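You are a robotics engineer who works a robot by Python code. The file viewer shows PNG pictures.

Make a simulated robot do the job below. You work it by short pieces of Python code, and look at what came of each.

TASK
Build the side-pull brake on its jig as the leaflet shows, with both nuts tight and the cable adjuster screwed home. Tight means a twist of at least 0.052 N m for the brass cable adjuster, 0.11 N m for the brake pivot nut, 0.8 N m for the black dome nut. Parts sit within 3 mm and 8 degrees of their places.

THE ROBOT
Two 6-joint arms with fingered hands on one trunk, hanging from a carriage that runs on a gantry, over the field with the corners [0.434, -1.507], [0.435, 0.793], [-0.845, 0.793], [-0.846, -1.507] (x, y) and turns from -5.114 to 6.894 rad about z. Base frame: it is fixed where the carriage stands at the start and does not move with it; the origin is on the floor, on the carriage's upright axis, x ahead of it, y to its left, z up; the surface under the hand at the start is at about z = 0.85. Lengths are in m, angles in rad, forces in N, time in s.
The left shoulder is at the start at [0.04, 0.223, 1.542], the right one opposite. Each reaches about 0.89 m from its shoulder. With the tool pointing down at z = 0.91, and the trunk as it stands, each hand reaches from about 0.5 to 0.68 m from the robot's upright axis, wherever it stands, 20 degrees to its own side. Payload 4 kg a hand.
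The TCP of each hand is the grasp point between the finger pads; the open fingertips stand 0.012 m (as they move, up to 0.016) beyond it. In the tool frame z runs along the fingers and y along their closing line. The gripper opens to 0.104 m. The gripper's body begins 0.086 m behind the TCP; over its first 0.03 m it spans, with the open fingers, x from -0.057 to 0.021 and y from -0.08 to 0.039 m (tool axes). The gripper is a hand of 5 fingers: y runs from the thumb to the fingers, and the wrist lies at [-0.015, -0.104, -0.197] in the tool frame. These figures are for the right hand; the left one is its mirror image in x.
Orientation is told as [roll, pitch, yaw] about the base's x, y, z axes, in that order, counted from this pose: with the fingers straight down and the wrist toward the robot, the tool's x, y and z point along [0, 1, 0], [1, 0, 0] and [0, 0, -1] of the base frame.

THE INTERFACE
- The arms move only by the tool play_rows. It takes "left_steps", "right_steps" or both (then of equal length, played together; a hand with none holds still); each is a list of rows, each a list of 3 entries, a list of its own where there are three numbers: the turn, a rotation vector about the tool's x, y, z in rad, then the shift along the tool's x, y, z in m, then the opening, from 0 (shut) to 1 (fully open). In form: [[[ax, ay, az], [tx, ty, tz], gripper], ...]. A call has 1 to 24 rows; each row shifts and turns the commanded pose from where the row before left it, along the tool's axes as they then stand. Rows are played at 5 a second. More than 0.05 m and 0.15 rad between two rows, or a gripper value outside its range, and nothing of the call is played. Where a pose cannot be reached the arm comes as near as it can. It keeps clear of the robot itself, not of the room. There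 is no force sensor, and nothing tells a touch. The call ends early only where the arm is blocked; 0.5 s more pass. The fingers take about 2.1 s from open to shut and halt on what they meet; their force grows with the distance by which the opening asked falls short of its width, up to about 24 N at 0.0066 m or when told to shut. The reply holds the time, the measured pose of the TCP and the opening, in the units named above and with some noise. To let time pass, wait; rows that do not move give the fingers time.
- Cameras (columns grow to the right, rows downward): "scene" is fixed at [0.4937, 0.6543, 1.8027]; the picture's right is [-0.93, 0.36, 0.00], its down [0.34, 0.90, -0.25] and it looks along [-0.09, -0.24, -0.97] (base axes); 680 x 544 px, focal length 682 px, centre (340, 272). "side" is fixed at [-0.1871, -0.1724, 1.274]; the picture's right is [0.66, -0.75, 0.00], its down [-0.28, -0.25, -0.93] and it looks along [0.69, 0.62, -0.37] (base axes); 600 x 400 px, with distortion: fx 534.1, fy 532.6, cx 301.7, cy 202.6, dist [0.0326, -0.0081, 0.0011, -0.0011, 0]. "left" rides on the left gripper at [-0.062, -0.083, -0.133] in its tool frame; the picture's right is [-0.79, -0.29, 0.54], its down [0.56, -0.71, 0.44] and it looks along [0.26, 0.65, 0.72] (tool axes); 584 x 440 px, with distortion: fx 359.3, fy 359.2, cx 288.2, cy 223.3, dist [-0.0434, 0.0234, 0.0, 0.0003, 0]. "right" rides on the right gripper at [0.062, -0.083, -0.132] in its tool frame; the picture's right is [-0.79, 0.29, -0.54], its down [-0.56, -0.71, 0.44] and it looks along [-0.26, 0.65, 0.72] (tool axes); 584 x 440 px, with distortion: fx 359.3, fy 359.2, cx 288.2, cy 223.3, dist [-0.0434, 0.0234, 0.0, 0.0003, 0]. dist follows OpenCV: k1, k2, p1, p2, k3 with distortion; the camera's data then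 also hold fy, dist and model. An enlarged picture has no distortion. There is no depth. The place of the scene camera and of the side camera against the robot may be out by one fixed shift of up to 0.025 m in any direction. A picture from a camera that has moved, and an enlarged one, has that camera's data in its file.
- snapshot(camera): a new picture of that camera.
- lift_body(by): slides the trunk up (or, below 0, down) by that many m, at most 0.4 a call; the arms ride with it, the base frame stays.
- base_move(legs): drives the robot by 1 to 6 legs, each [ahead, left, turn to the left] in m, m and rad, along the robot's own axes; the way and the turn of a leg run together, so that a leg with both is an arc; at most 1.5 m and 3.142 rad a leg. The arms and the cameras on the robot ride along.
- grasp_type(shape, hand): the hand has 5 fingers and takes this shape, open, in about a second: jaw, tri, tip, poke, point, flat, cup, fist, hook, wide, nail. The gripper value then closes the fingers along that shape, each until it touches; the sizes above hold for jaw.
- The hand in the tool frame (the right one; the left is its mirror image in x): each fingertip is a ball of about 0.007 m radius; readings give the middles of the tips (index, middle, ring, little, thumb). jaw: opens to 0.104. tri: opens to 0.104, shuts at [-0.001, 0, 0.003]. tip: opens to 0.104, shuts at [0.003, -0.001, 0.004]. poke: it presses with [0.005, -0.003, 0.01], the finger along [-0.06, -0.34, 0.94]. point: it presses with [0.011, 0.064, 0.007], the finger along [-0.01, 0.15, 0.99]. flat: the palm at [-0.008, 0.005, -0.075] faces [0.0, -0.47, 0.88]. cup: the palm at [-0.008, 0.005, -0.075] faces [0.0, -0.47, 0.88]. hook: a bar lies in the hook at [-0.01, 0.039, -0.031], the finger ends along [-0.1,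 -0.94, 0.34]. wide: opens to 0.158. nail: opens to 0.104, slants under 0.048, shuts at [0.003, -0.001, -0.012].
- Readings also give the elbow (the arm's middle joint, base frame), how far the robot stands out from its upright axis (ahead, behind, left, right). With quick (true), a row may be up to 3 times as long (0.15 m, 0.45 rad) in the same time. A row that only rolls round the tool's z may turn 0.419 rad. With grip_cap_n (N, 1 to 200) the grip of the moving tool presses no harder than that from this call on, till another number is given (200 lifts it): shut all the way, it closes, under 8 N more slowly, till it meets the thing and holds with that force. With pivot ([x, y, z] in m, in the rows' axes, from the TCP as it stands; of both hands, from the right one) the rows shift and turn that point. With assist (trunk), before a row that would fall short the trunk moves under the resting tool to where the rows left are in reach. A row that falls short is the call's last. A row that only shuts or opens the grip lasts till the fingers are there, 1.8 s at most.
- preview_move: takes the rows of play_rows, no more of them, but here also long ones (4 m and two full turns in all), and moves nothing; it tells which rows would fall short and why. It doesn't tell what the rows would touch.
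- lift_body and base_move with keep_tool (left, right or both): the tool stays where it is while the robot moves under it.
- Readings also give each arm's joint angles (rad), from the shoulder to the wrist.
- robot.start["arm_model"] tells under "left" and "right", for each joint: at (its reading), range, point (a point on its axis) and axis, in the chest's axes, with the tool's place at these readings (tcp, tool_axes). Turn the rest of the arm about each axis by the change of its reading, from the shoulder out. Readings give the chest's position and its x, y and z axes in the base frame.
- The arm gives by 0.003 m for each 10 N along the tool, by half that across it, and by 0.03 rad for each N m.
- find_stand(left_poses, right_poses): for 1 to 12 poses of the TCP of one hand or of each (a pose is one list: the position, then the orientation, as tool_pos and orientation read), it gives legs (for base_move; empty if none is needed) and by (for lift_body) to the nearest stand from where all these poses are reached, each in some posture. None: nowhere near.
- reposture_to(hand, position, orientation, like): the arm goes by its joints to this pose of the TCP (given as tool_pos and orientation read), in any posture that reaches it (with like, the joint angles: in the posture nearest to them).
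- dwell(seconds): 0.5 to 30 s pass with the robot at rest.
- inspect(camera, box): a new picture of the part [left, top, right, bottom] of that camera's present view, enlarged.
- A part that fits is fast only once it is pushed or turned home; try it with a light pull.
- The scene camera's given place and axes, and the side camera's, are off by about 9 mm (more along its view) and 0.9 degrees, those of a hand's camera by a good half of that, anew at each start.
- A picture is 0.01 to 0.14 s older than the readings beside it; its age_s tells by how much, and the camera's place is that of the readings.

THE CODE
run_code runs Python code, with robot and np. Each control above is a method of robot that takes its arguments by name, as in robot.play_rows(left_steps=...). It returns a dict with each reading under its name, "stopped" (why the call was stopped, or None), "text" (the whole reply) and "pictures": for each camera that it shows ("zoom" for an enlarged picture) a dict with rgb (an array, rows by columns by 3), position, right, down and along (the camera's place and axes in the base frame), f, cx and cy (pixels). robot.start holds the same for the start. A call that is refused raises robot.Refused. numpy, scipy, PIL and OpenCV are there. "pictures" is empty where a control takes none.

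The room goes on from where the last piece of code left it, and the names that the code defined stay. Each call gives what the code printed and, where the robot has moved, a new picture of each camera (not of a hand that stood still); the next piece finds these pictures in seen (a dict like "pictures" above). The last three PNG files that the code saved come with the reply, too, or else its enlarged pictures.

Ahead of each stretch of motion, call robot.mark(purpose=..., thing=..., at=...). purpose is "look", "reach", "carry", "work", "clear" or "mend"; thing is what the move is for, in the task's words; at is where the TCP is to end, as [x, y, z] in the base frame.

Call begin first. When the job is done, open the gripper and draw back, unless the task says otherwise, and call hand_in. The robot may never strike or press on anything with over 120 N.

Request:
begin()

```text
The code runs in /workdir/runs/start0.
time_s: 0.0
left_tool_pos: [0.3466, 0.3876, 1.1068]
left_orientation: [0.0, 0.001, -0.001]
left_width: 0.1037
left_shape: jaw
left_fingertips: [[-0.0103, 0.0579, 0.0031], [0.0101, 0.0594, 0.004], [0.0314, 0.0591, 0.0004], [0.0544, 0.0551, -0.0172], [-0.0003, -0.0592, 0.0016]]
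left_joint angles: [-0.599, 0.836, 0.0, 2.246, 0.304, -0.922, 0.621]
left_elbow: [-0.0659, 0.478, 1.3338]
right_tool_pos: [0.6171, 0.0785, 0.9801]
right_orientation: [-0.001, 0.0, 0.0]
right_width: 0.1033
right_shape: jaw
right_fingertips: [[0.0112, 0.0577, 0.0025], [-0.0098, 0.0583, 0.0038], [-0.0308, 0.0591, 0.0002], [-0.0547, 0.0553, -0.0176], [-0.0003, -0.0592, 0.0024]]
right_joint angles: [0.906, -0.379, 0.0, 0.154, 2.403, 0.559, -2.382]
right_elbow: [0.3074, -0.0968, 1.3682]
trunk travel left (down, up): [-0.715, 0.085]
robot x, y, heading: [-0.0018, -0.0036, 0.003]
stands out: [0.694, 0.137, 0.559, 0.295]
chest position: [-0.0003, 0.0009, 1.541]
chest axes: [[1.0, 0.0, 0.0], [0.0, 1.0, 0.0], [0.0, 0.0, 1.0]]
at 0 s; pictures: scene, right, left, side
```

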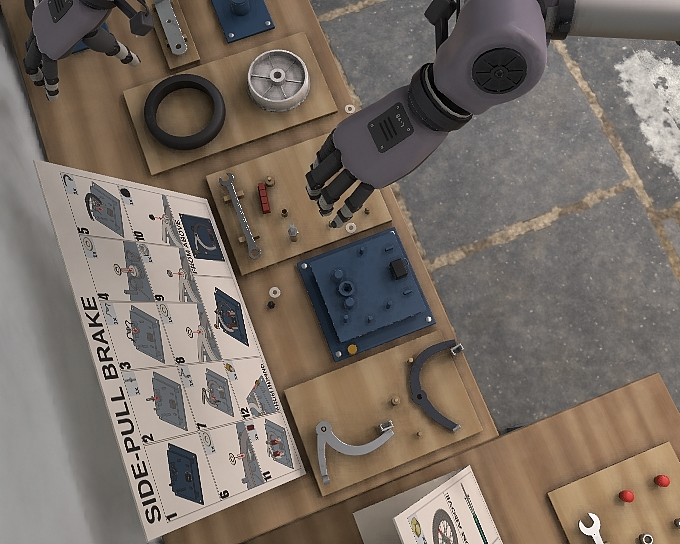

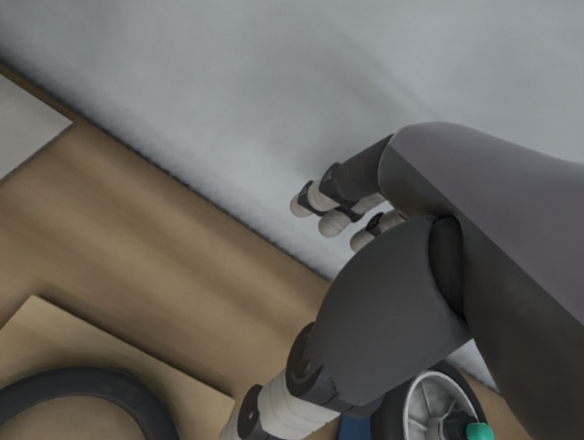

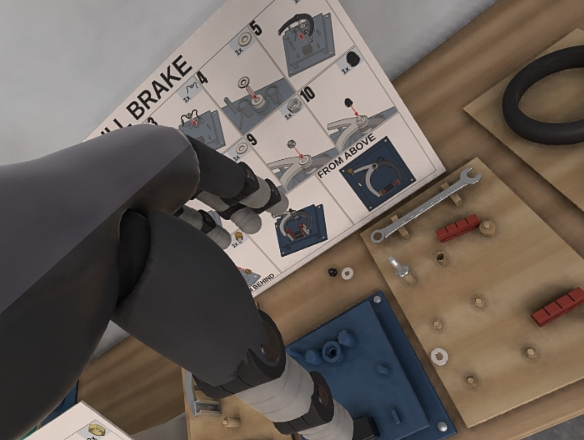

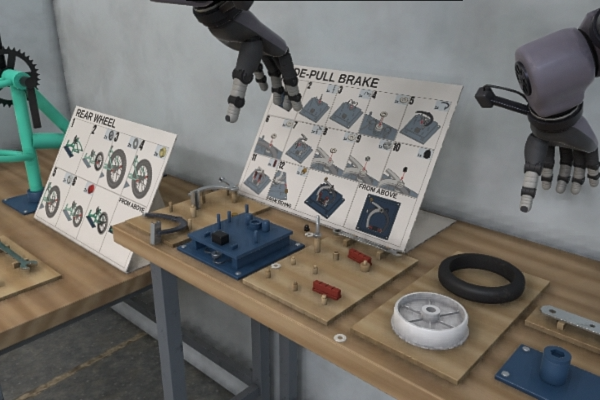

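```python
import cv2, json
from PIL import Image
print(robot.start.keys())
for k,v in robot.start['pictures'].items():
    print(k,{a:(b if a!='rgb' else b.shape) for a,b in v.items()})
print(robot.start['arm_model'])
def sv(name,rgb):
    Image.fromarray(np.asarray(rgb).astype(np.uint8)).save(name)
r=robot.inspect(camera='scene',box=[30,150,310,544])
z=r['pictures']['zoom']; print(z['rgb'].shape, {a:b for a,b in z.items() if a!='rgb'})
sv('a.png',np.rot90(z['rgb'],-1))
r=robot.inspect(camera='side',box=[230,55,470,255])
sv('b.png',r['pictures']['zoom']['rgb'])
```

```text
dict_keys(['stopped', 'text', 'time_s', 'left_tool_pos', 'left_orientation', 'left_width', 'left_shape', 'left_fingertips', 'left_joint angles', 'left_elbow', 'right_tool_pos', 'right_orientation', 'right_width', 'right_shape', 'right_fingertips', 'right_joint angles', 'right_elbow', 'trunk travel left (down, up)', 'robot x, y, heading', 'stands out', 'chest position', 'chest axes', 'pictures', 'arm_model'])
scene {'position': array([0.4937, 0.6543, 1.8027]), 'right': array([-0.9348,  0.3552,  0.    ]), 'down': array([ 0.3436,  0.9041, -0.254 ]), 'along': array([-0.0902, -0.2374, -0.9672]), 'f': 681.7, 'cx': 340.0, 'cy': 272.0, 'age_s': 0.1, 'rgb': (544, 680, 3)}
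right {'position': array([0.5361, 0.1402, 1.1143]), 'right': array([ 0.2891, -0.7893,  0.5417]), 'down': array([-0.7059, -0.558 , -0.4363]), 'along': array([ 0.6466, -0.2562, -0.7185]), 'f': 359.3, 'cx': 288.2, 'cy': 223.3, 'fy': 359.2, 'dist': array([-0.0434,  0.0234,  0.    ,  0.0003,  0.    ]), 'model': 'radial', 'age_s': 0.074, 'rgb': (440, 584, 3)}
left {'position': array([0.2637, 0.3273, 1.2369]), 'right': array([-0.2875, -0.7901, -0.5414]), 'down': array([-0.7056,  0.5569, -0.4382]), 'along': array([ 0.6477,  0.256 , -0.7175]), 'f': 359.3, 'cx': 288.2, 'cy': 223.3, 'fy': 359.2, 'dist': array([-0.0434,  0.0234,  0.    ,  0.0003,  0.    ]), 'model': 'radial', 'age_s': 0.077, 'rgb': (440, 584, 3)}
side {'position': array([-0.1871, -0.1724,  1.274 ]), 'right': array([ 0.6642, -0.7475,  0.    ]), 'down': array([-0.2758, -0.2451, -0.9295]), 'along': array([ 0.6948,  0.6174, -0.3689]), 'f': 534.1, 'cx': 301.7, 'cy': 202.6, 'fy': 532.6, 'dist': array([ 0.0326, -0.0081,  0.0011, -0.0011,  0.    ]), 'model': 'radial', 'age_s': 0.075, 'rgb': (400, 600, 3)}
{'left': {'at': [-0.59847, 0.83549, 0.0, 2.24676, 0.30369, -0.92206, 0.62116], 'range': [[-1.15192, 2.96706], [-0.40143, 2.56563], [0.0, 0.0], [0.03491, 2.51327], [-2.86234, 2.86234], [-2.00713, 2.00713], [-3.00197, 3.00197]], 'point': [[0.04, 0.1523, 0.0], [0.04, 0.223, 0.0], [0.001, 0.2996, -0.0572], [-0.065, 0.4782, -0.2078], [0.0288, 0.4499, -0.2407], [0.2429, 0.4033, -0.2383], [0.276, 0.4033, -0.2822]], 'axis': [[0.0, -1.0, 0.0], [0.8262, 0.0, -0.5633], [0.0, 0.0, 0.0], [-0.4178, -0.6708, -0.6127], [-0.881, 0.464, 0.0927], [-0.4651, -0.8132, -0.3499], [-0.6016, 0.0003, 0.7988]], 'slides': [False, False, False, False, False, False, False], 'tcp': [0.3473, 0.3882, -0.4355], 'tool_axes': [[0.0002, 1.0, -0.0003], [1.0, -0.0002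, -0.0002], [-0.0002, -0.0003, -1.0]]}, 'right': {'at': [0.906, -0.37839, 0.0, 0.15376, 2.40279, 0.55851, -2.38185], 'range': [[-1.15192, 2.96706], [-0.40143, 2.56563], [0.0, 0.0], [0.03491, 2.51327], [-2.86234, 2.86234], [-2.00713, 2.00713], [-3.00197, 3.00197]], 'point': [[0.04, -0.1524, 0.0], [0.04, -0.223, 0.0], [0.1155, -0.1849, -0.0592], [0.3104, -0.0959, -0.1734], [0.3761, -0.0581, -0.2437], [0.5133, 0.0639, -0.3633], [0.5464, 0.0639, -0.4072]], 'axis': [[0.0, -1.0, 0.0], [-0.6169, 0.0, -0.787], [0.0, 0.0, 0.0], [0.2907, -0.9293, -0.2279], [0.8172, 0.365, -0.446], [-0.55, 0.725, -0.4145], [0.6018, 0.0, -0.7986]], 'slides': [False, False, False, False, False, False, False], 'tcp': [0.6178, 0.0789, -0.5606], 'tool_axes': [[0.0001, 1.0, 0.0001], [1.0, -0.0001, 0.0], [0.0, 0.0001, -1.0]]}}
(544, 680, 3) {'position': array([0.4937, 0.6543, 1.8027]), 'right': array([-0.9348,  0.3552,  0.    ]), 'down': array([ 0.3436,  0.9041, -0.254 ]), 'along': array([-0.0902, -0.2374, -0.9672]), 'f': 941.2, 'cx': 469.4, 'cy': 168.4, 'age_s': 0.1}
at 0 s; pictures: a.png, b.png
```

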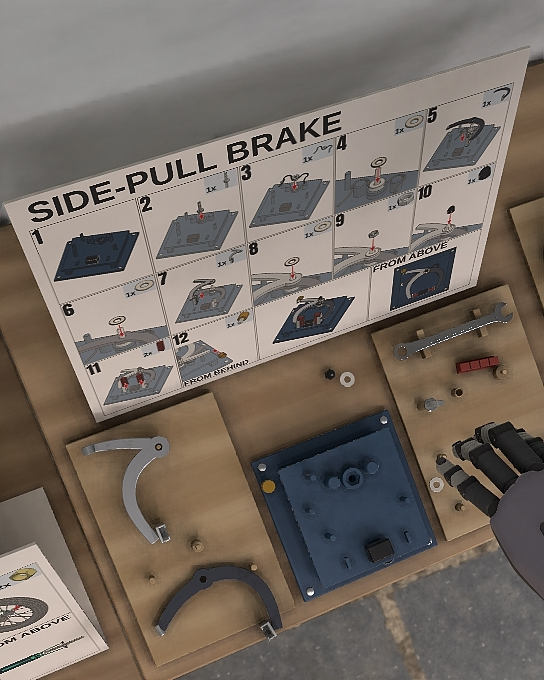

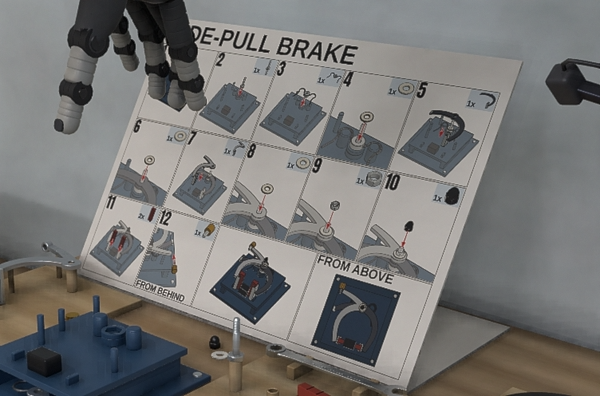

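```python
def zoom(cam,cx,cy,mag=6):
    W,H={'scene':(680,544),'side':(600,400),'left':(584,440),'right':(584,440)}[cam]
    w,h=W/mag,H/mag
    l=min(max(cx-w/2,0),W-w); t=min(max(cy-h/2,0),H-h)
    r=robot.inspect(camera=cam,box=[int(round(l)),int(round(t)),int(round(l+w)),int(round(t+h))])
    return r['pictures']['zoom']
def grid(ims,cols):
    h=max(i.shape[0] for i in ims); w=max(i.shape[1] for i in ims)
    rows=(len(ims)+cols-1)//cols
    out=np.zeros((rows*h,cols*w,3),np.uint8)
    for n,i in enumerate(ims):
        out[(n//cols)*h:(n//cols)*h+i.shape[0],(n%cols)*w:(n%cols)*w+i.shape[1]]=i
    return out
# scene panels
pts={1:(183,472),2:(166,400),3:(143,332),4:(120,268),5:(98,205),6:(240,452),7:(215,390),8:(200,335),9:(180,275),10:(160,215),11:(280,445),12:(255,392),13:(232,315),14:(203,235)}
Z={k:zoom('scene',*v) for k,v in pts.items()}
sv('a.png',grid([np.rot90(Z[k]['rgb'],-1) for k in (1,2,3,4)],2))
sv('b.png',grid([np.rot90(Z[k]['rgb'],-1) for k in (5,6,7,8)],2))
sv('c.png',grid([np.rot90(Z[k]['rgb'],-1) for k in (9,10,11,12,13,14)],3))
```

```text
at 0 s; pictures: a.png, b.png, c.png
```

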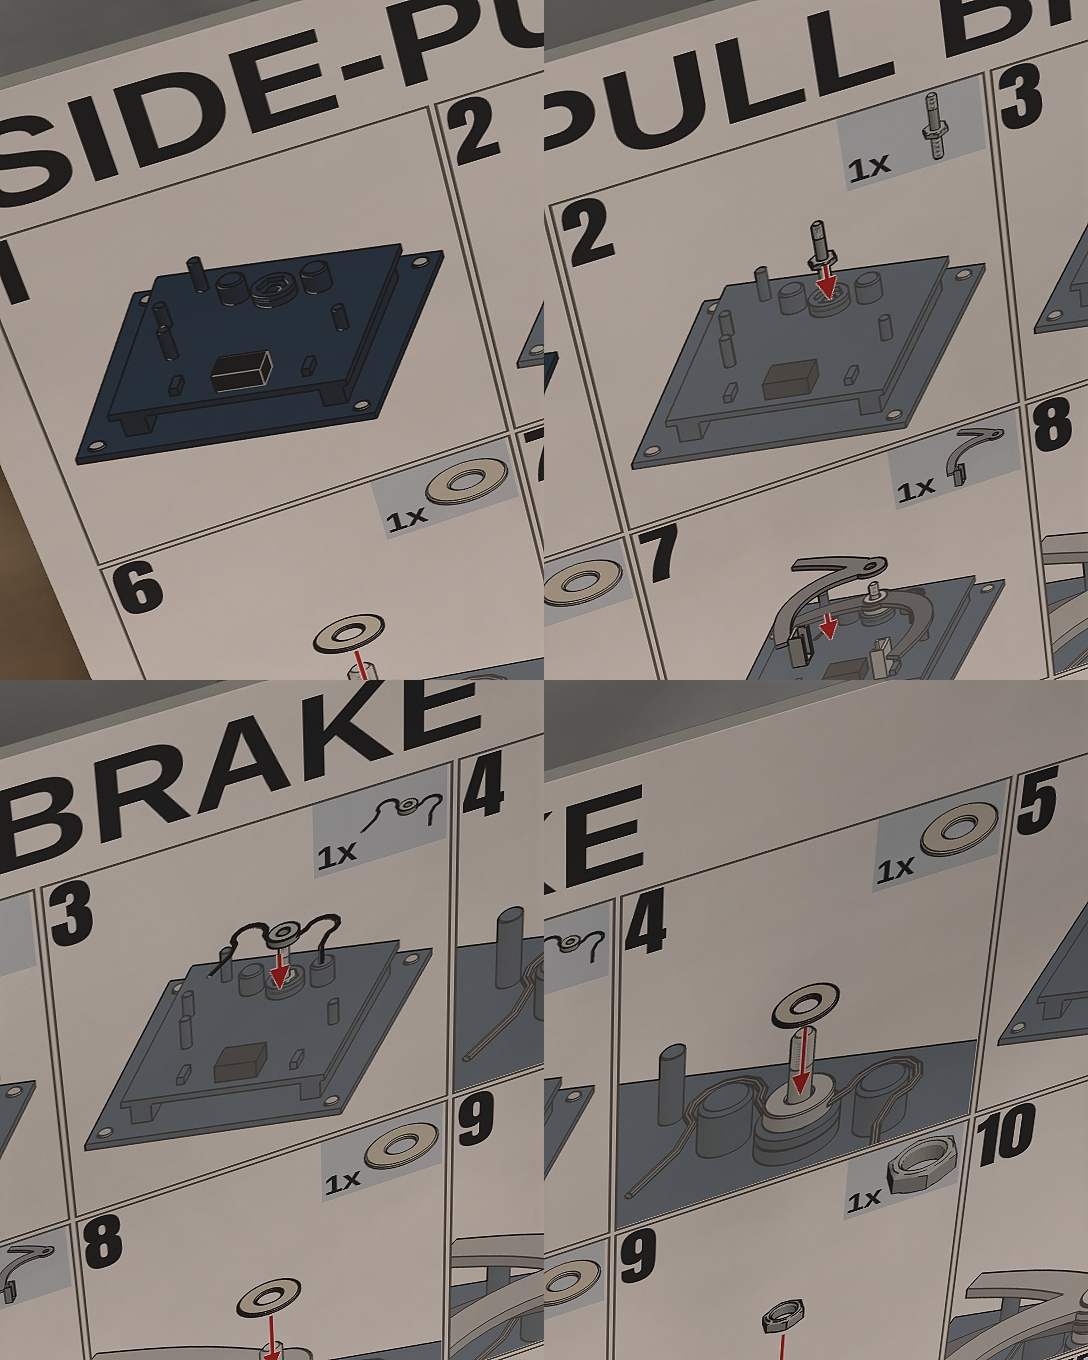

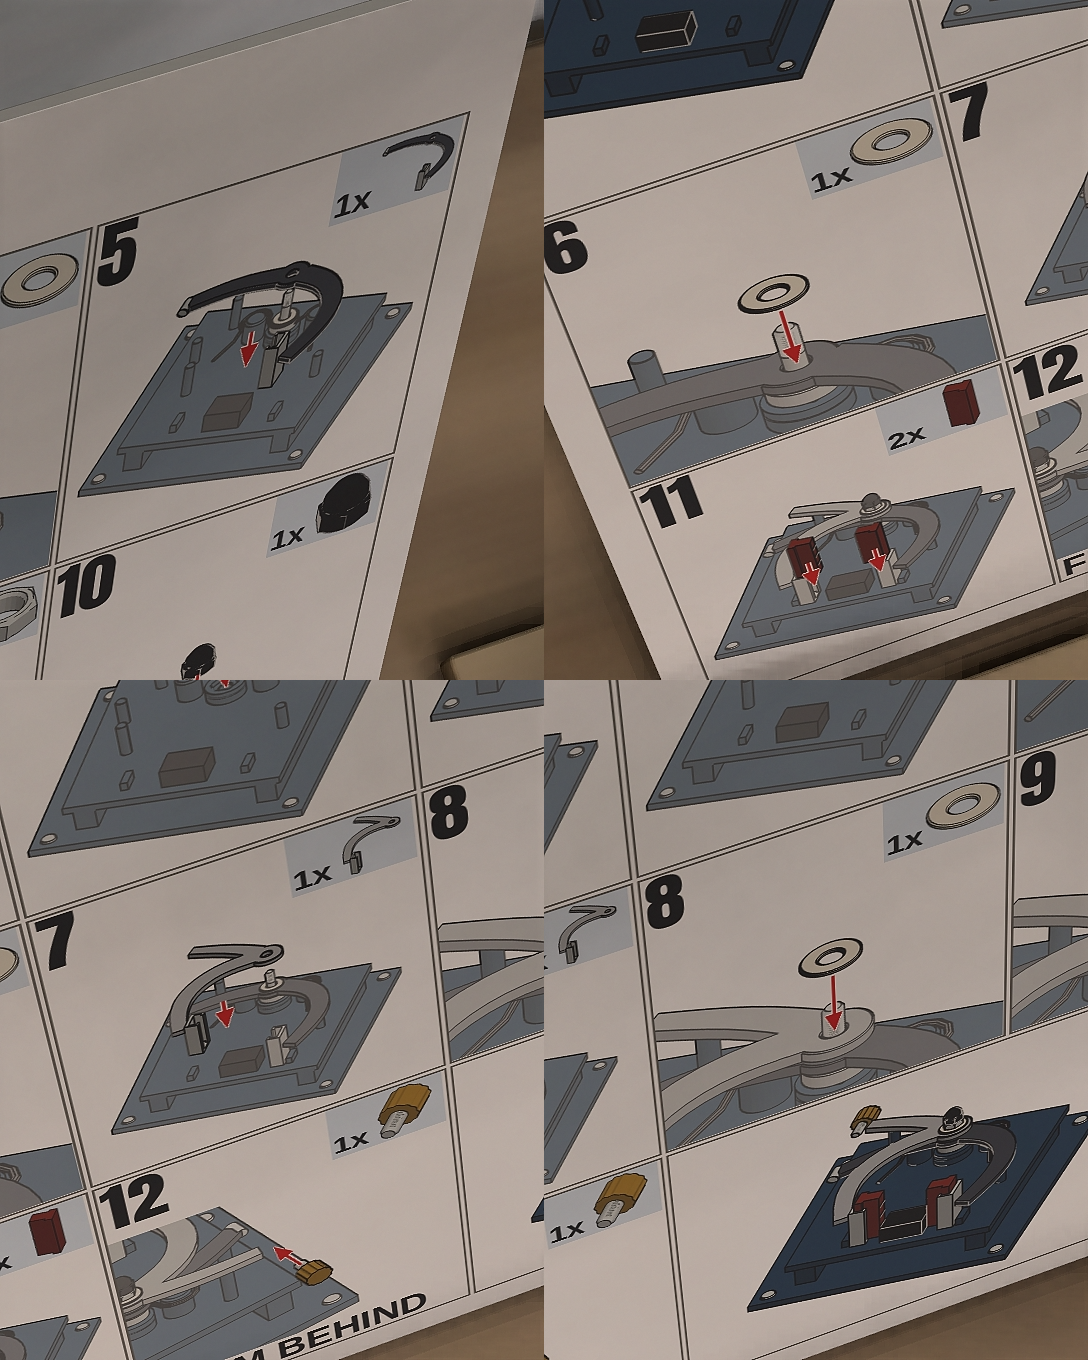

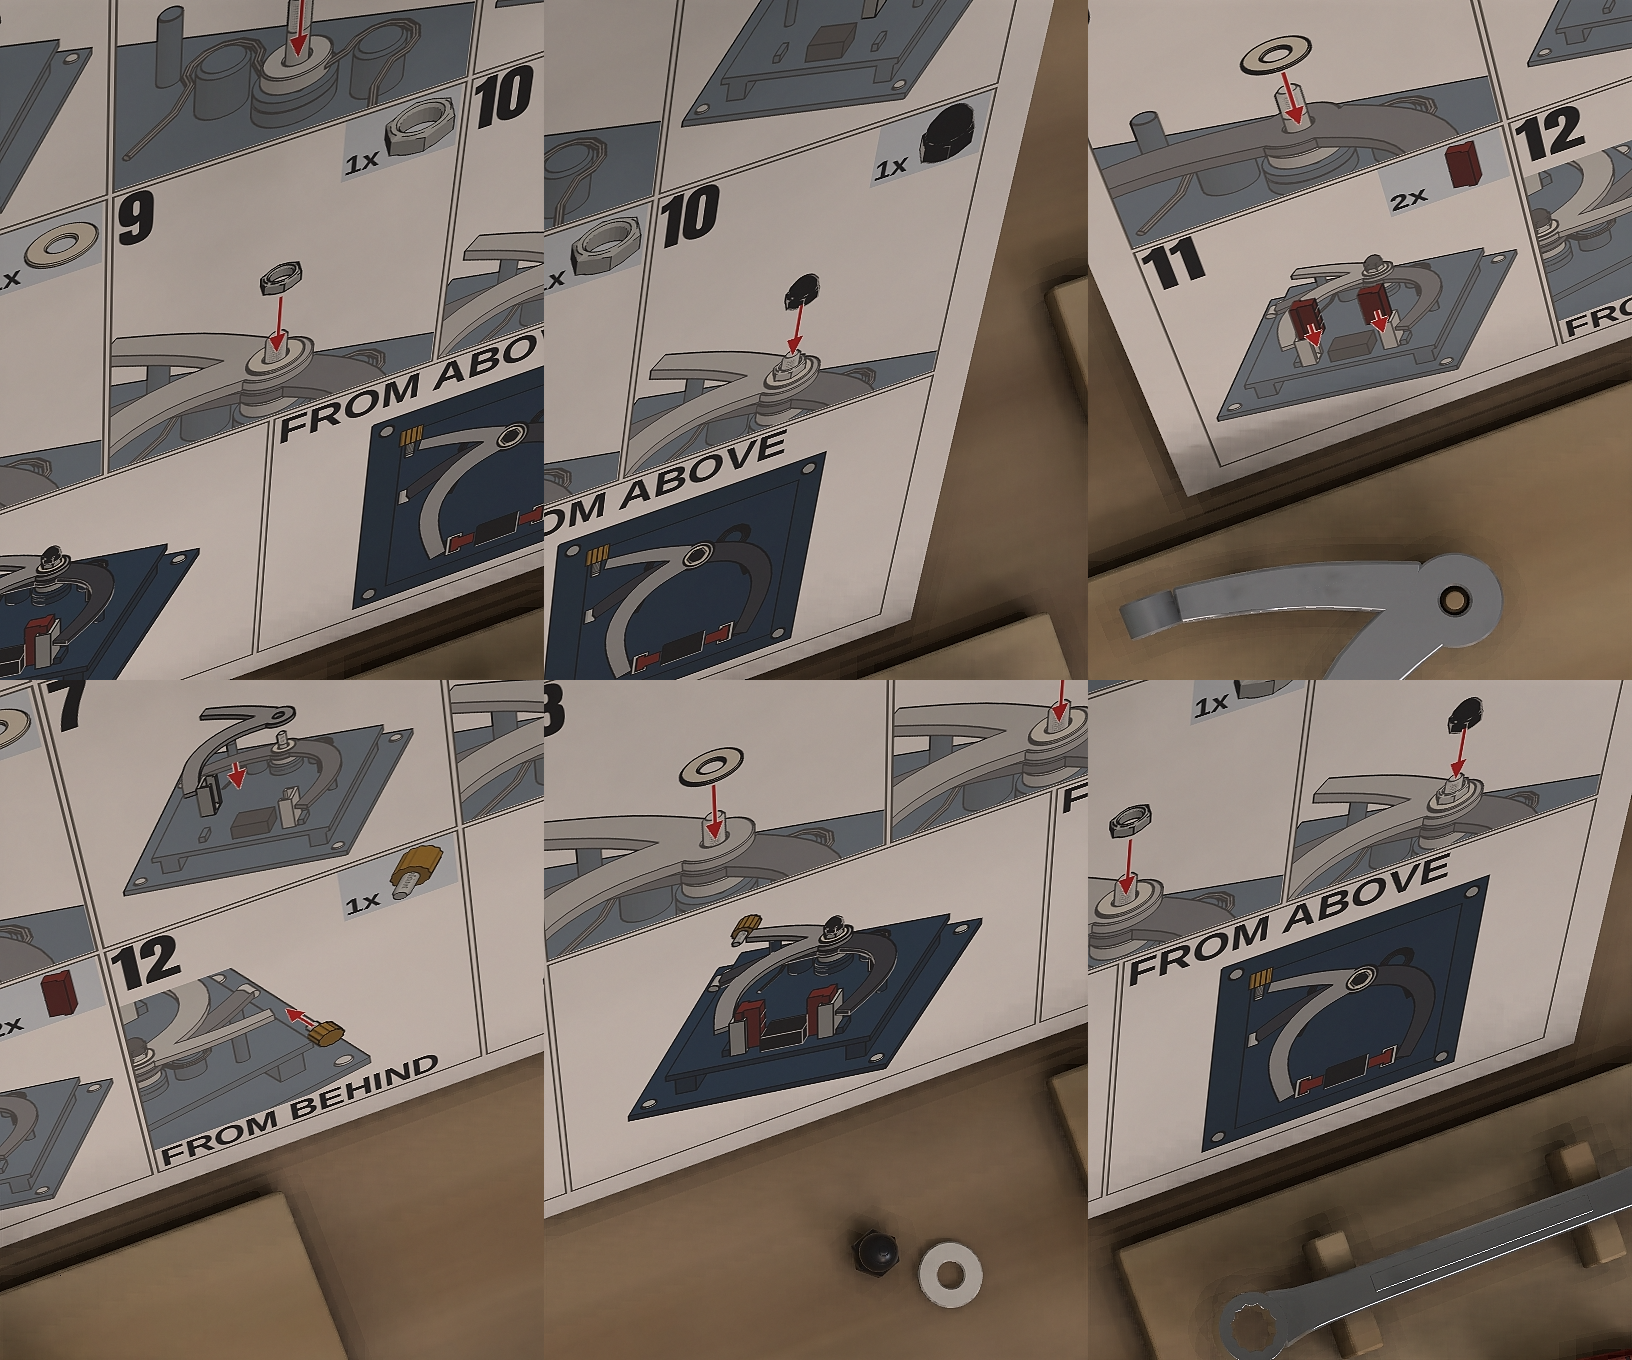

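```python
def mosaic(cam,l,t,r,b,mag=6):
    W,H={'scene':(680,544),'side':(600,400),'left':(584,440),'right':(584,440)}[cam]
    w,h=W/mag,H/mag
    base=robot.start['pictures'][cam]
    out=np.zeros((int((b-t)*mag),int((r-l)*mag),3),np.uint8)
    F=base['f']*mag; CX=(base['cx']-l)*mag; CY=(base['cy']-t)*mag
    y=t
    z=None
    while y<b:
        x=l
        while x<r:
            z=zoom(cam,x+w/2-2,y+h/2-2,mag)
            s=F/z['f']
            M=np.array([[s,0,CX-s*z['cx']],[0,s,CY-s*z['cy']]])
            wv=cv2.warpAffine(z['rgb'],M,(out.shape[1],out.shape[0]),flags=cv2.INTER_LINEAR)
            m=cv2.warpAffine(np.full(z['rgb'].shape[:2],255,np.uint8),M,(out.shape[1],out.shape[0]),flags=cv2.INTER_LINEAR)==255
            out[m]=wv[m]
            x+=w-6
        y+=h-6
    d={k:z[k] for k in ('position','right','down','along')}
    d.update(f=F,cx=CX,cy=CY,rgb=out)
    return d
S_jig=mosaic('scene',255,210,455,375)
S_A=mosaic('scene',200,90,400,280)
S_B=mosaic('scene',280,325,490,500)
sv('a.png',S_jig['rgb']);sv('b.png',S_A['rgb']);sv('c.png',S_B['rgb'])
```

```text
at 0 s; pictures: a.png, b.png, c.png
```

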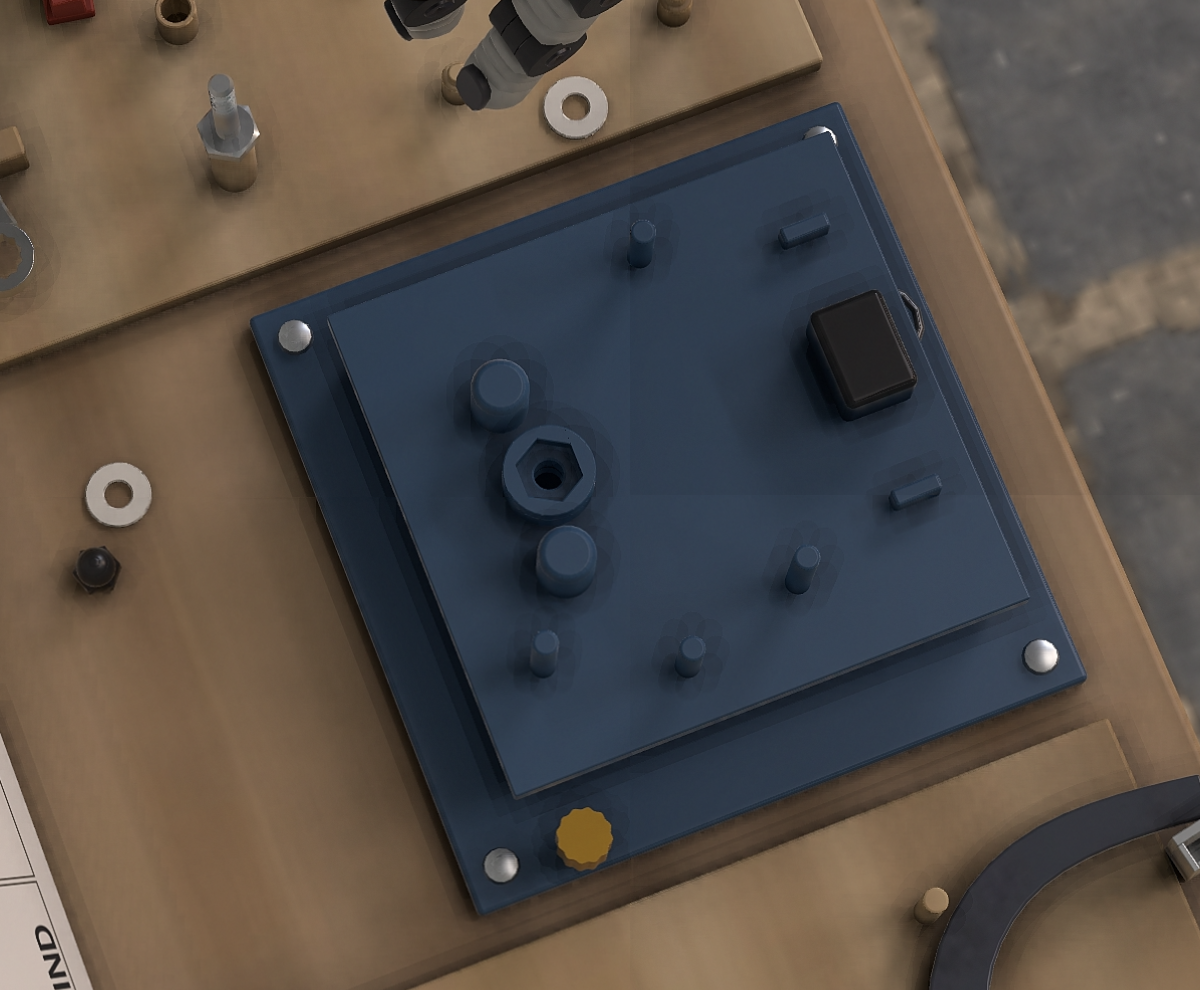

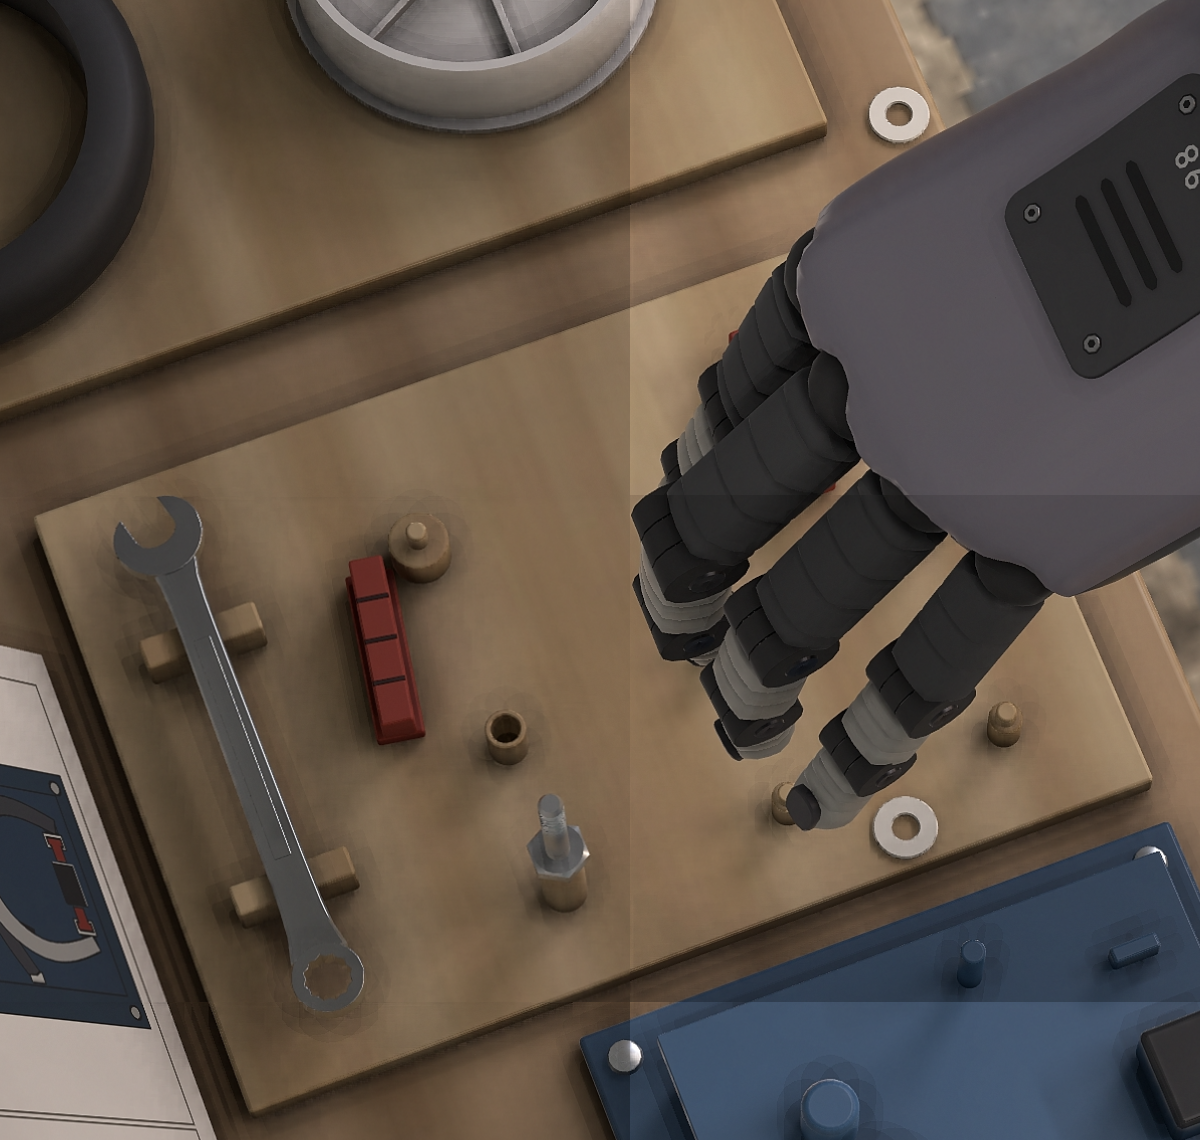

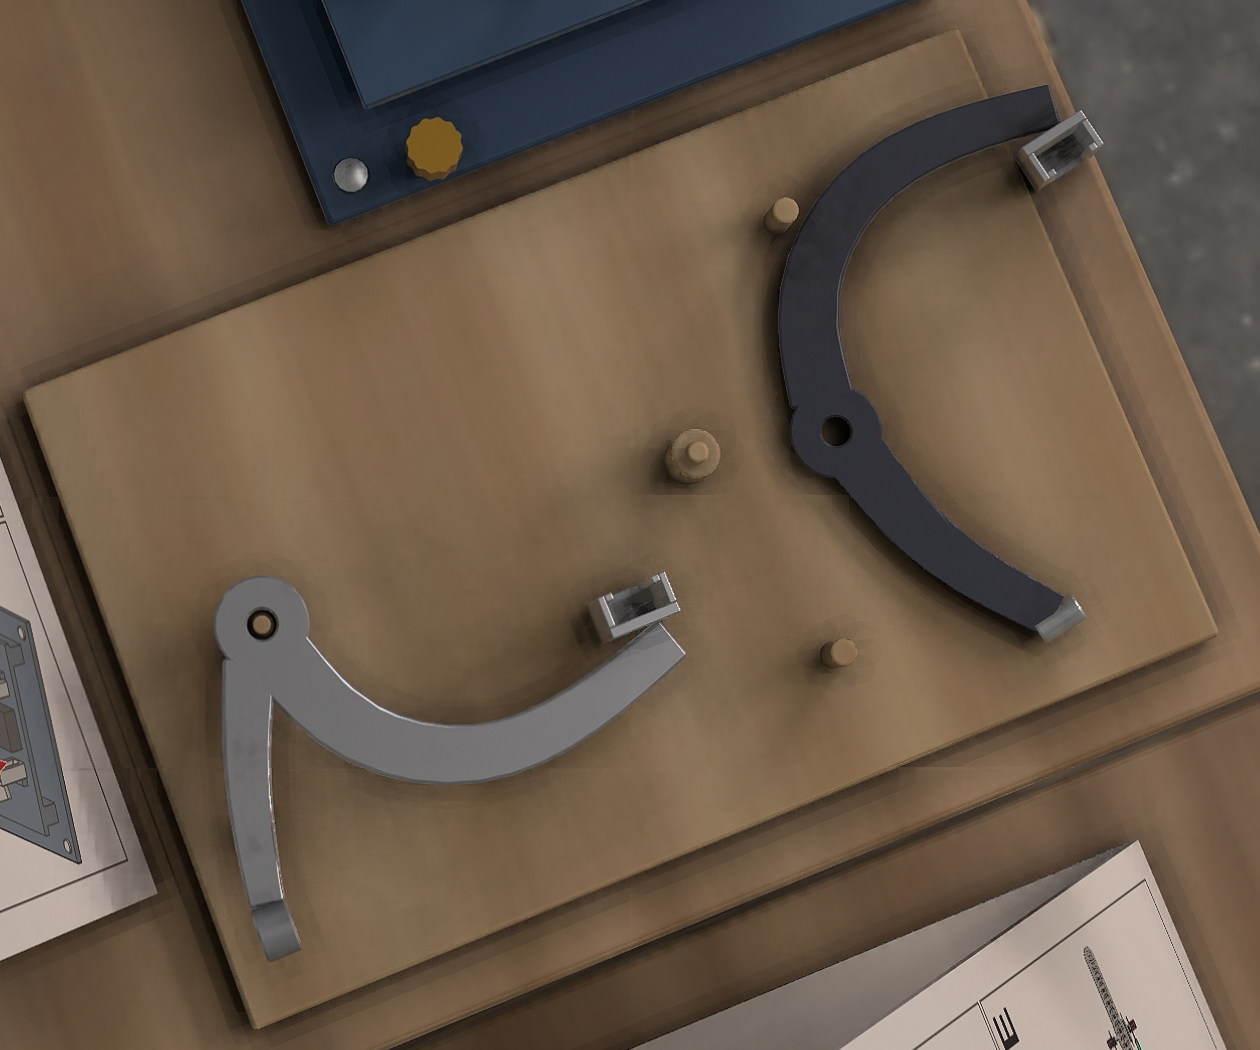

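```python
D_1=mosaic('side',100,165,310,290)
D_2=mosaic('side',235,215,430,350)
sv('a.png',D_1['rgb']);sv('b.png',D_2['rgb'])
L_1=mosaic('left',290,150,584,440,4)
sv('c.png',L_1['rgb'])
```

```text
at 0 s; pictures: a.png, b.png, c.png
```

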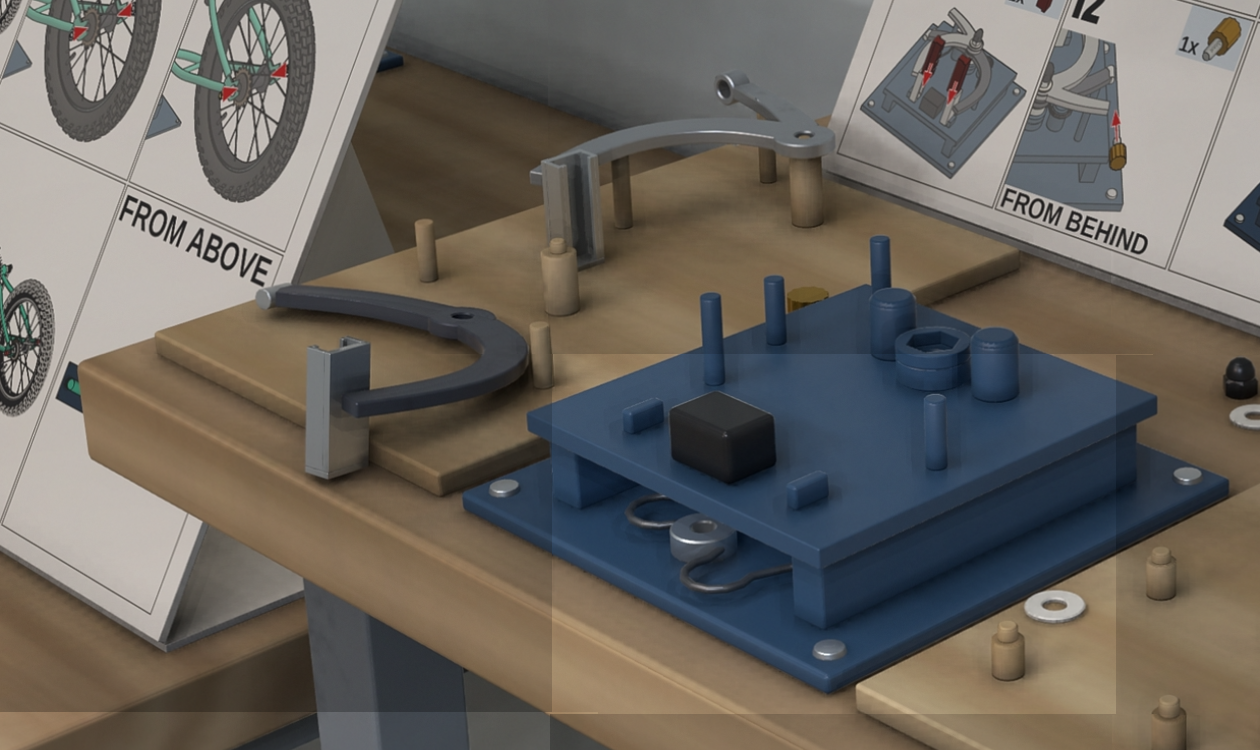

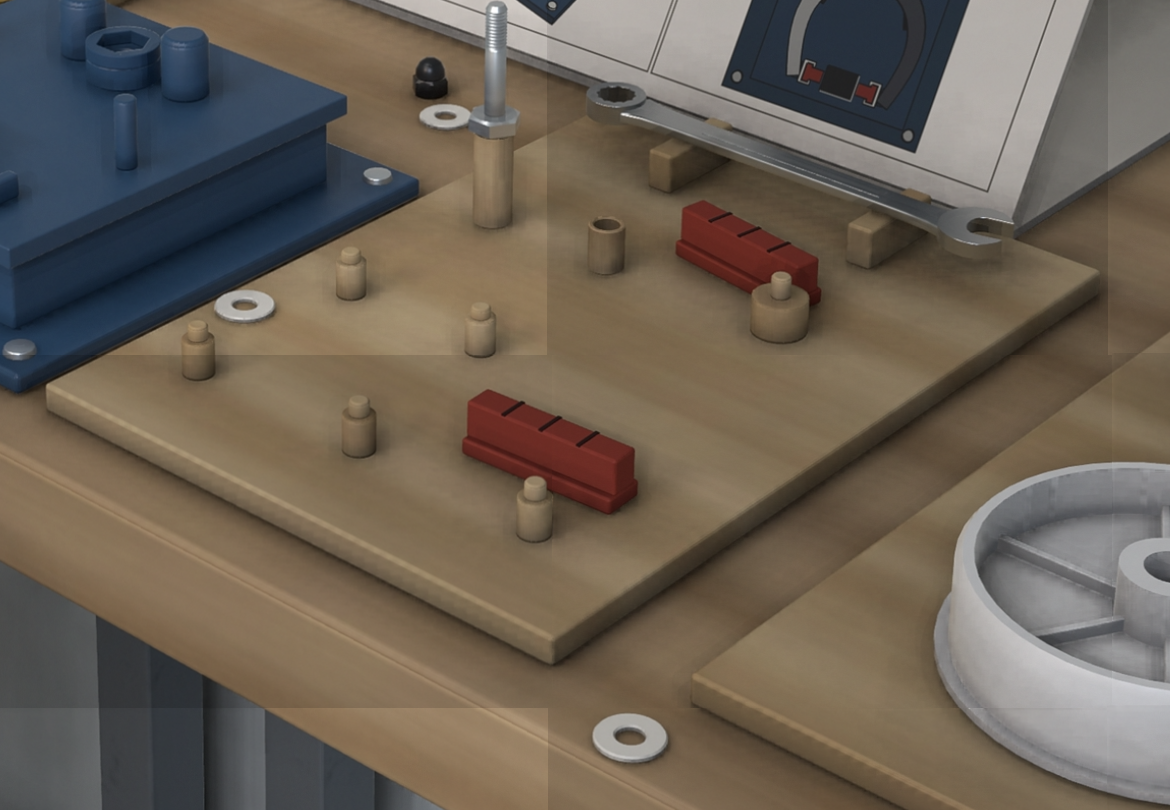

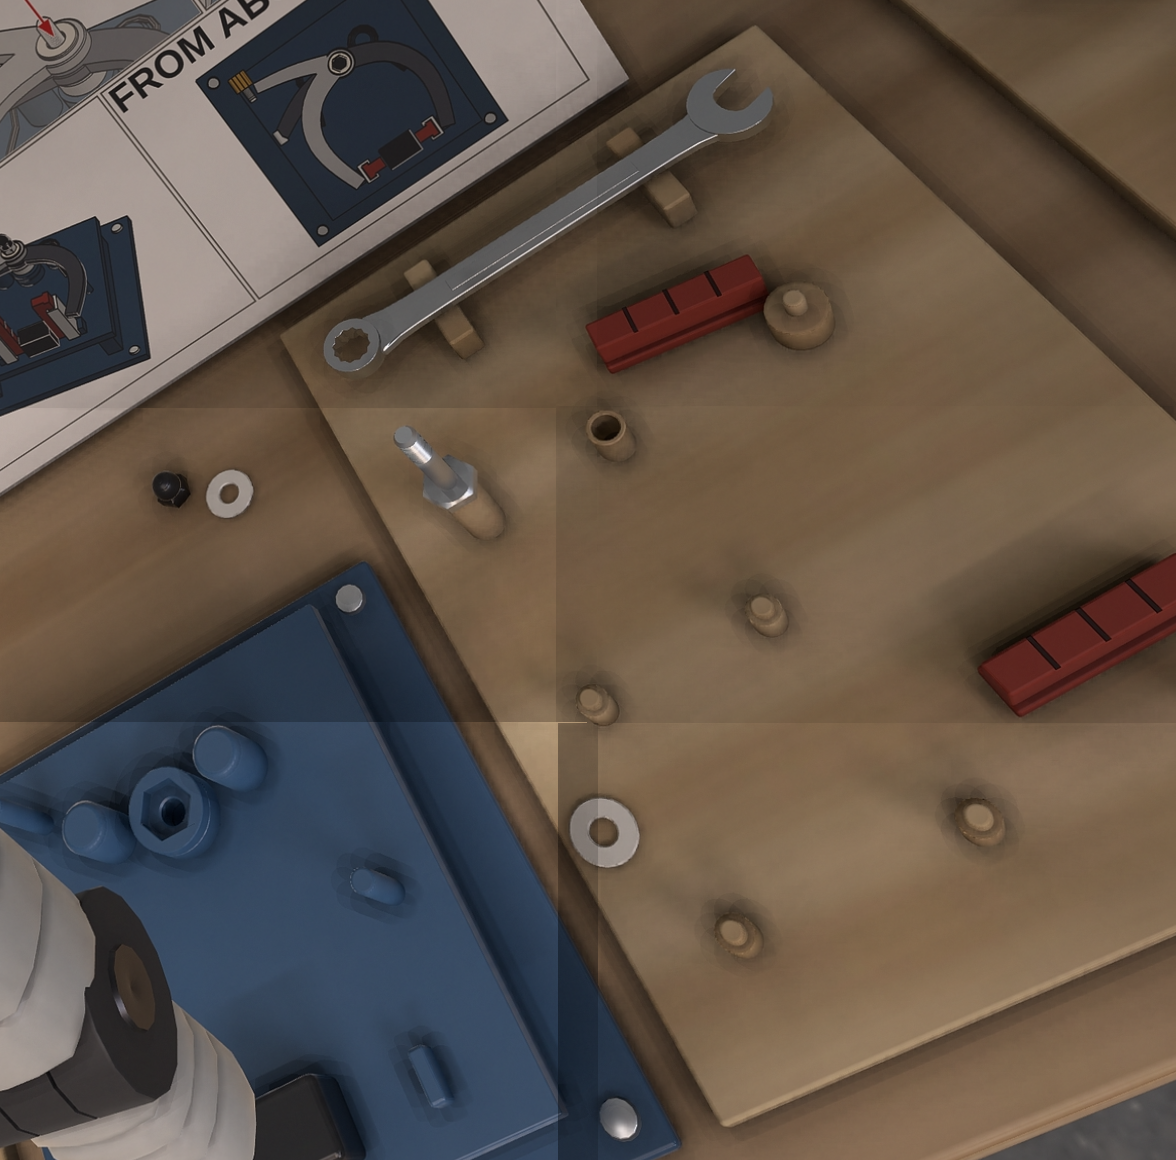

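```python
S_C=mosaic('scene',0,0,380,200,3)
S_D=mosaic('scene',130,380,680,544,3)
D_3=mosaic('side',330,190,600,400,4)
sv('a.png',S_C['rgb']);sv('b.png',S_D['rgb']);sv('c.png',D_3['rgb'])
```

```text
at 0 s; pictures: a.png, b.png, c.png
```

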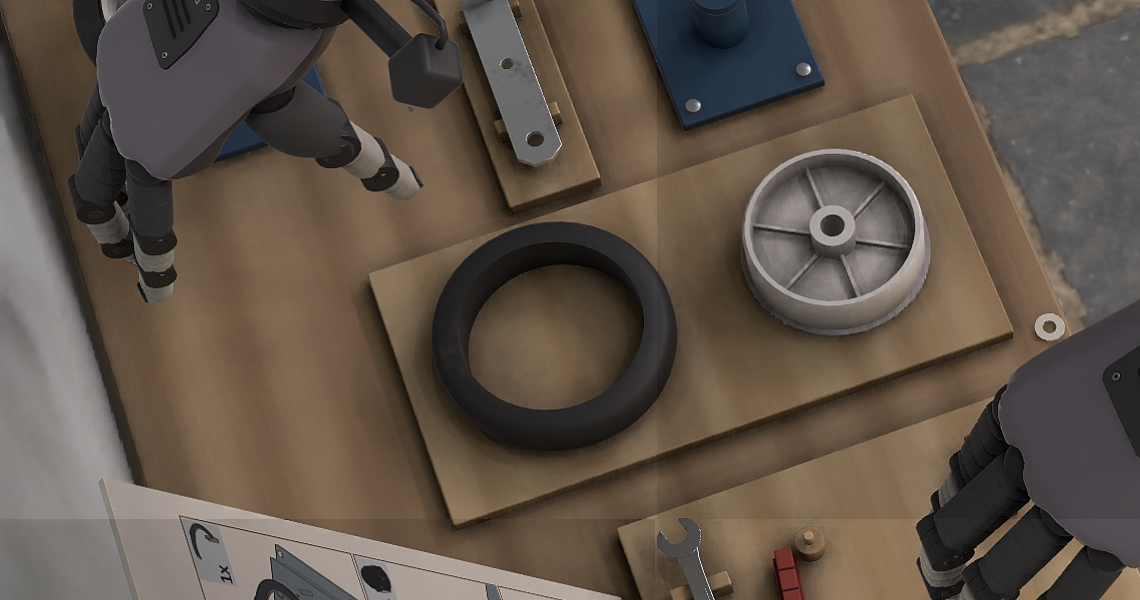

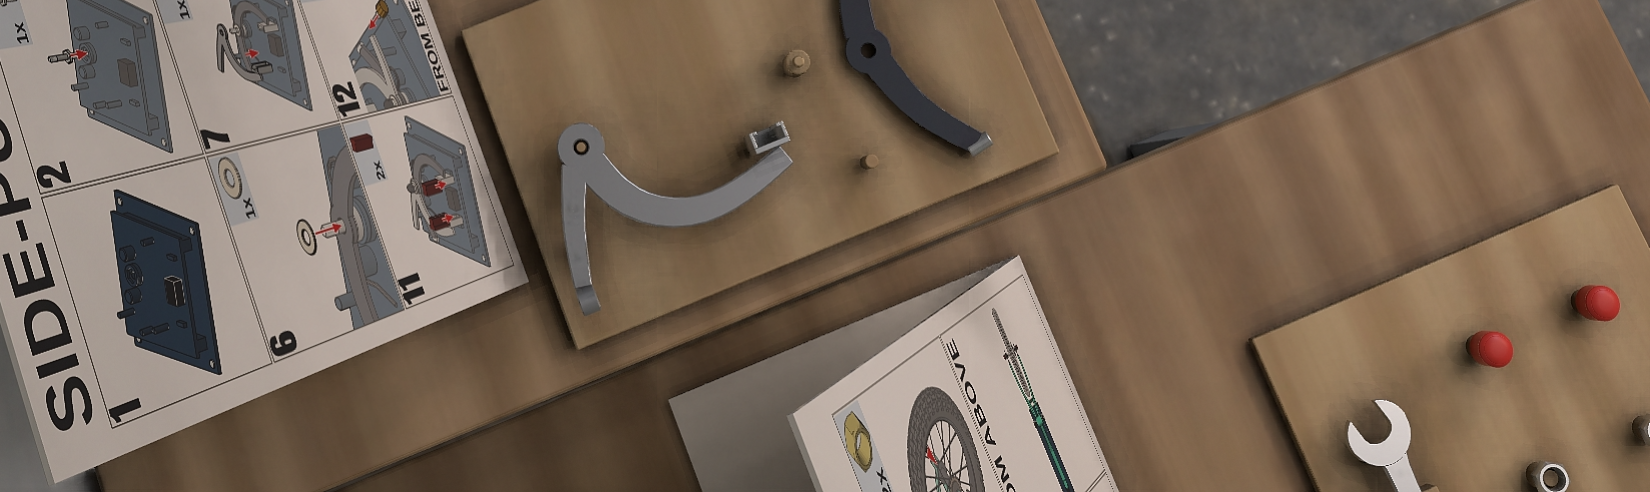

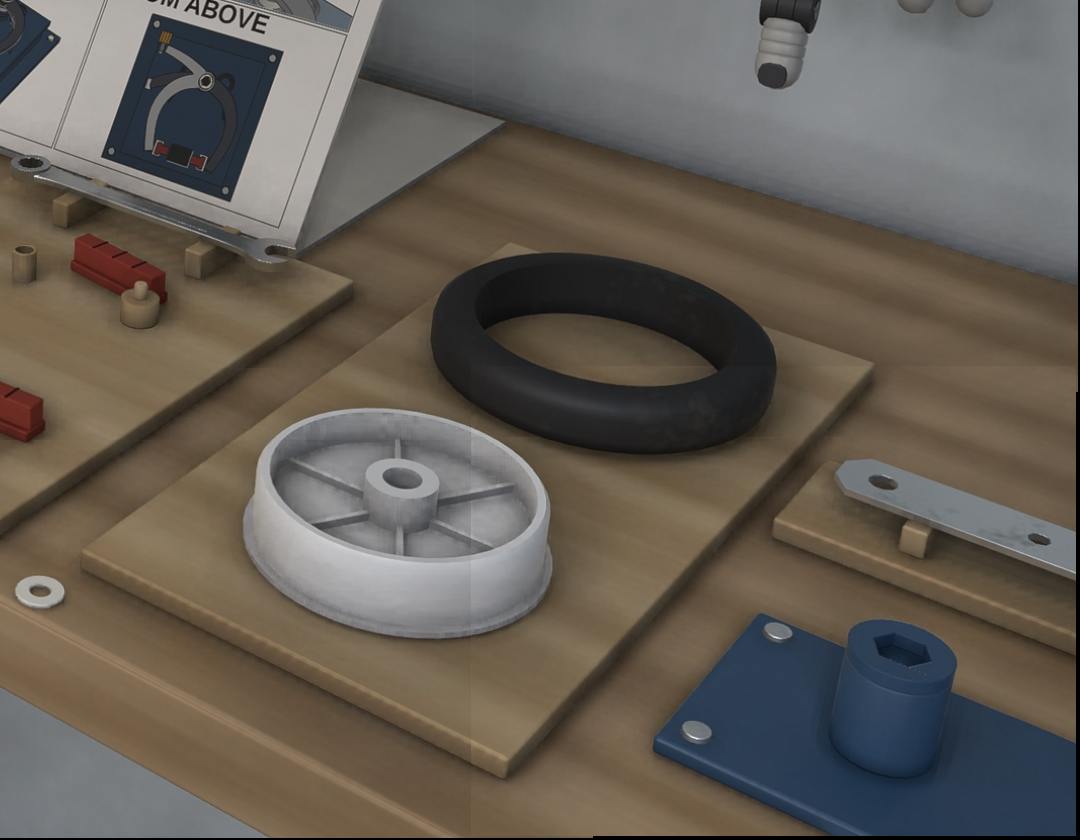

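```python
import time
np.set_printoptions(precision=4,suppress=True,linewidth=160)
from scipy.spatial.transform import Rotation as Rot
from scipy.optimize import least_squares
def camR(p): 
    M=np.array([p['right'],p['down'],p['along']]).T
    u,s,vt=np.linalg.svd(M); return u@vt
def ray0(p,u,v):
    d=camR(p)@np.array([(u-p['cx'])/p['f'],(v-p['cy'])/p['f'],1]); return np.array(p['position']),d/np.linalg.norm(d)
def tri_rays(rs):
    A=np.zeros((3,3));b=np.zeros(3)
    for o,d in rs:
        P=np.eye(3)-np.outer(d,d);A+=P;b+=P@o
    x=np.linalg.solve(A,b)
    return x,[np.linalg.norm(np.cross(x-o,d)) for o,d in rs]
OB={'rivA':[(S_jig,295,335),(D_1,1187,475),(L_1,349,598)],
'rivC':[(S_jig,1040,655),(D_1,504,488)],
'rivD':[(S_jig,820,141),(D_1,829,650),(L_1,618,1118)],
'boss':[(S_jig,549,470),(D_1,932,340),(L_1,166,805)],
'w1':[(S_jig,118,494),(D_2,445,116),(L_1,229,494)],
'w2':[(S_jig,576,107),(D_1,1055,604),(L_1,604,833)],
'w3':[(S_A,899,114),(D_2,630,736)],
'bolttop':[(S_jig,221,86),(D_2,496,4),(L_1,405,436)],
'adj':[(S_jig,584,836),(D_1,808,294)],
'ring':[(S_A,328,975),(D_2,616,93),(L_1,351,345)],
'darkhole':[(S_B,836,430),(D_1,461,316)],
'lighthole':[(S_B,262,623),(D_1,803,134)],
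}
for k,o in OB.items():
    x,e=tri_rays([ray0(*a) for a in o]); print(k,x,np.array(e))
rs=[robot.snapshot(camera='left') for i in range(8)]
print(rs[0].keys())
print(rs[0]['text'])
for r in rs: print(r.get('left_tool_pos'),r.get('left_orientation'),r['pictures']['left']['position'],r['pictures']['left']['along'],r.get('robot x, y, heading'),r.get('time_s'))
```

```text
rivA [0.4443 0.3977 0.8547] [0.0067 0.0023 0.0075]
rivC [0.3086 0.5346 0.8584] [0.0065 0.0065]
rivD [0.3068 0.3984 0.8556] [0.0086 0.0025 0.0063]
boss [0.4025 0.4584 0.8943] [0.0068 0.0027 0.0063]
w1 [0.4974 0.4176 0.8482] [0.0063 0.0032 0.008 ]
w2 [0.3599 0.3691 0.8571] [0.0077 0.0015 0.0075]
w3 [0.2949 0.1829 0.8442] [0.0035 0.0035]
bolttop [0.4437 0.3543 0.9208] [0.0058 0.0037 0.0085]
adj [0.4276 0.5381 0.8814] [0.004 0.004]
ring [0.5052 0.3584 0.871 ] [0.0056 0.0038 0.0085]
darkhole [0.3632 0.6295 0.8681] [0.0061 0.0061]
lighthole [0.501  0.6229 0.8945] [0.0034 0.0034]
dict_keys(['stopped', 'text', 'taken', 'pictures'])
taken
None None [0.2637 0.3273 1.2369] [ 0.6477  0.256  -0.7175] None None
None None [0.2637 0.3273 1.2369] [ 0.6477  0.256  -0.7175] None None
None None [0.2637 0.3273 1.2369] [ 0.6477  0.256  -0.7175] None None
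None None [0.2637 0.3273 1.2369] [ 0.6477  0.256  -0.7175] None None
None None [0.2637 0.3273 1.2369] [ 0.6477  0.256  -0.7175] None None
None None [0.2637 0.3273 1.2369] [ 0.6477  0.256  -0.7175] None None
None None [0.2637 0.3273 1.2369] [ 0.6477  0.256  -0.7175] None None
None None [0.2637 0.3273 1.2369] [ 0.6477  0.256  -0.7175] None None
at 0 s; pictures: none, as the robot has not moved
```

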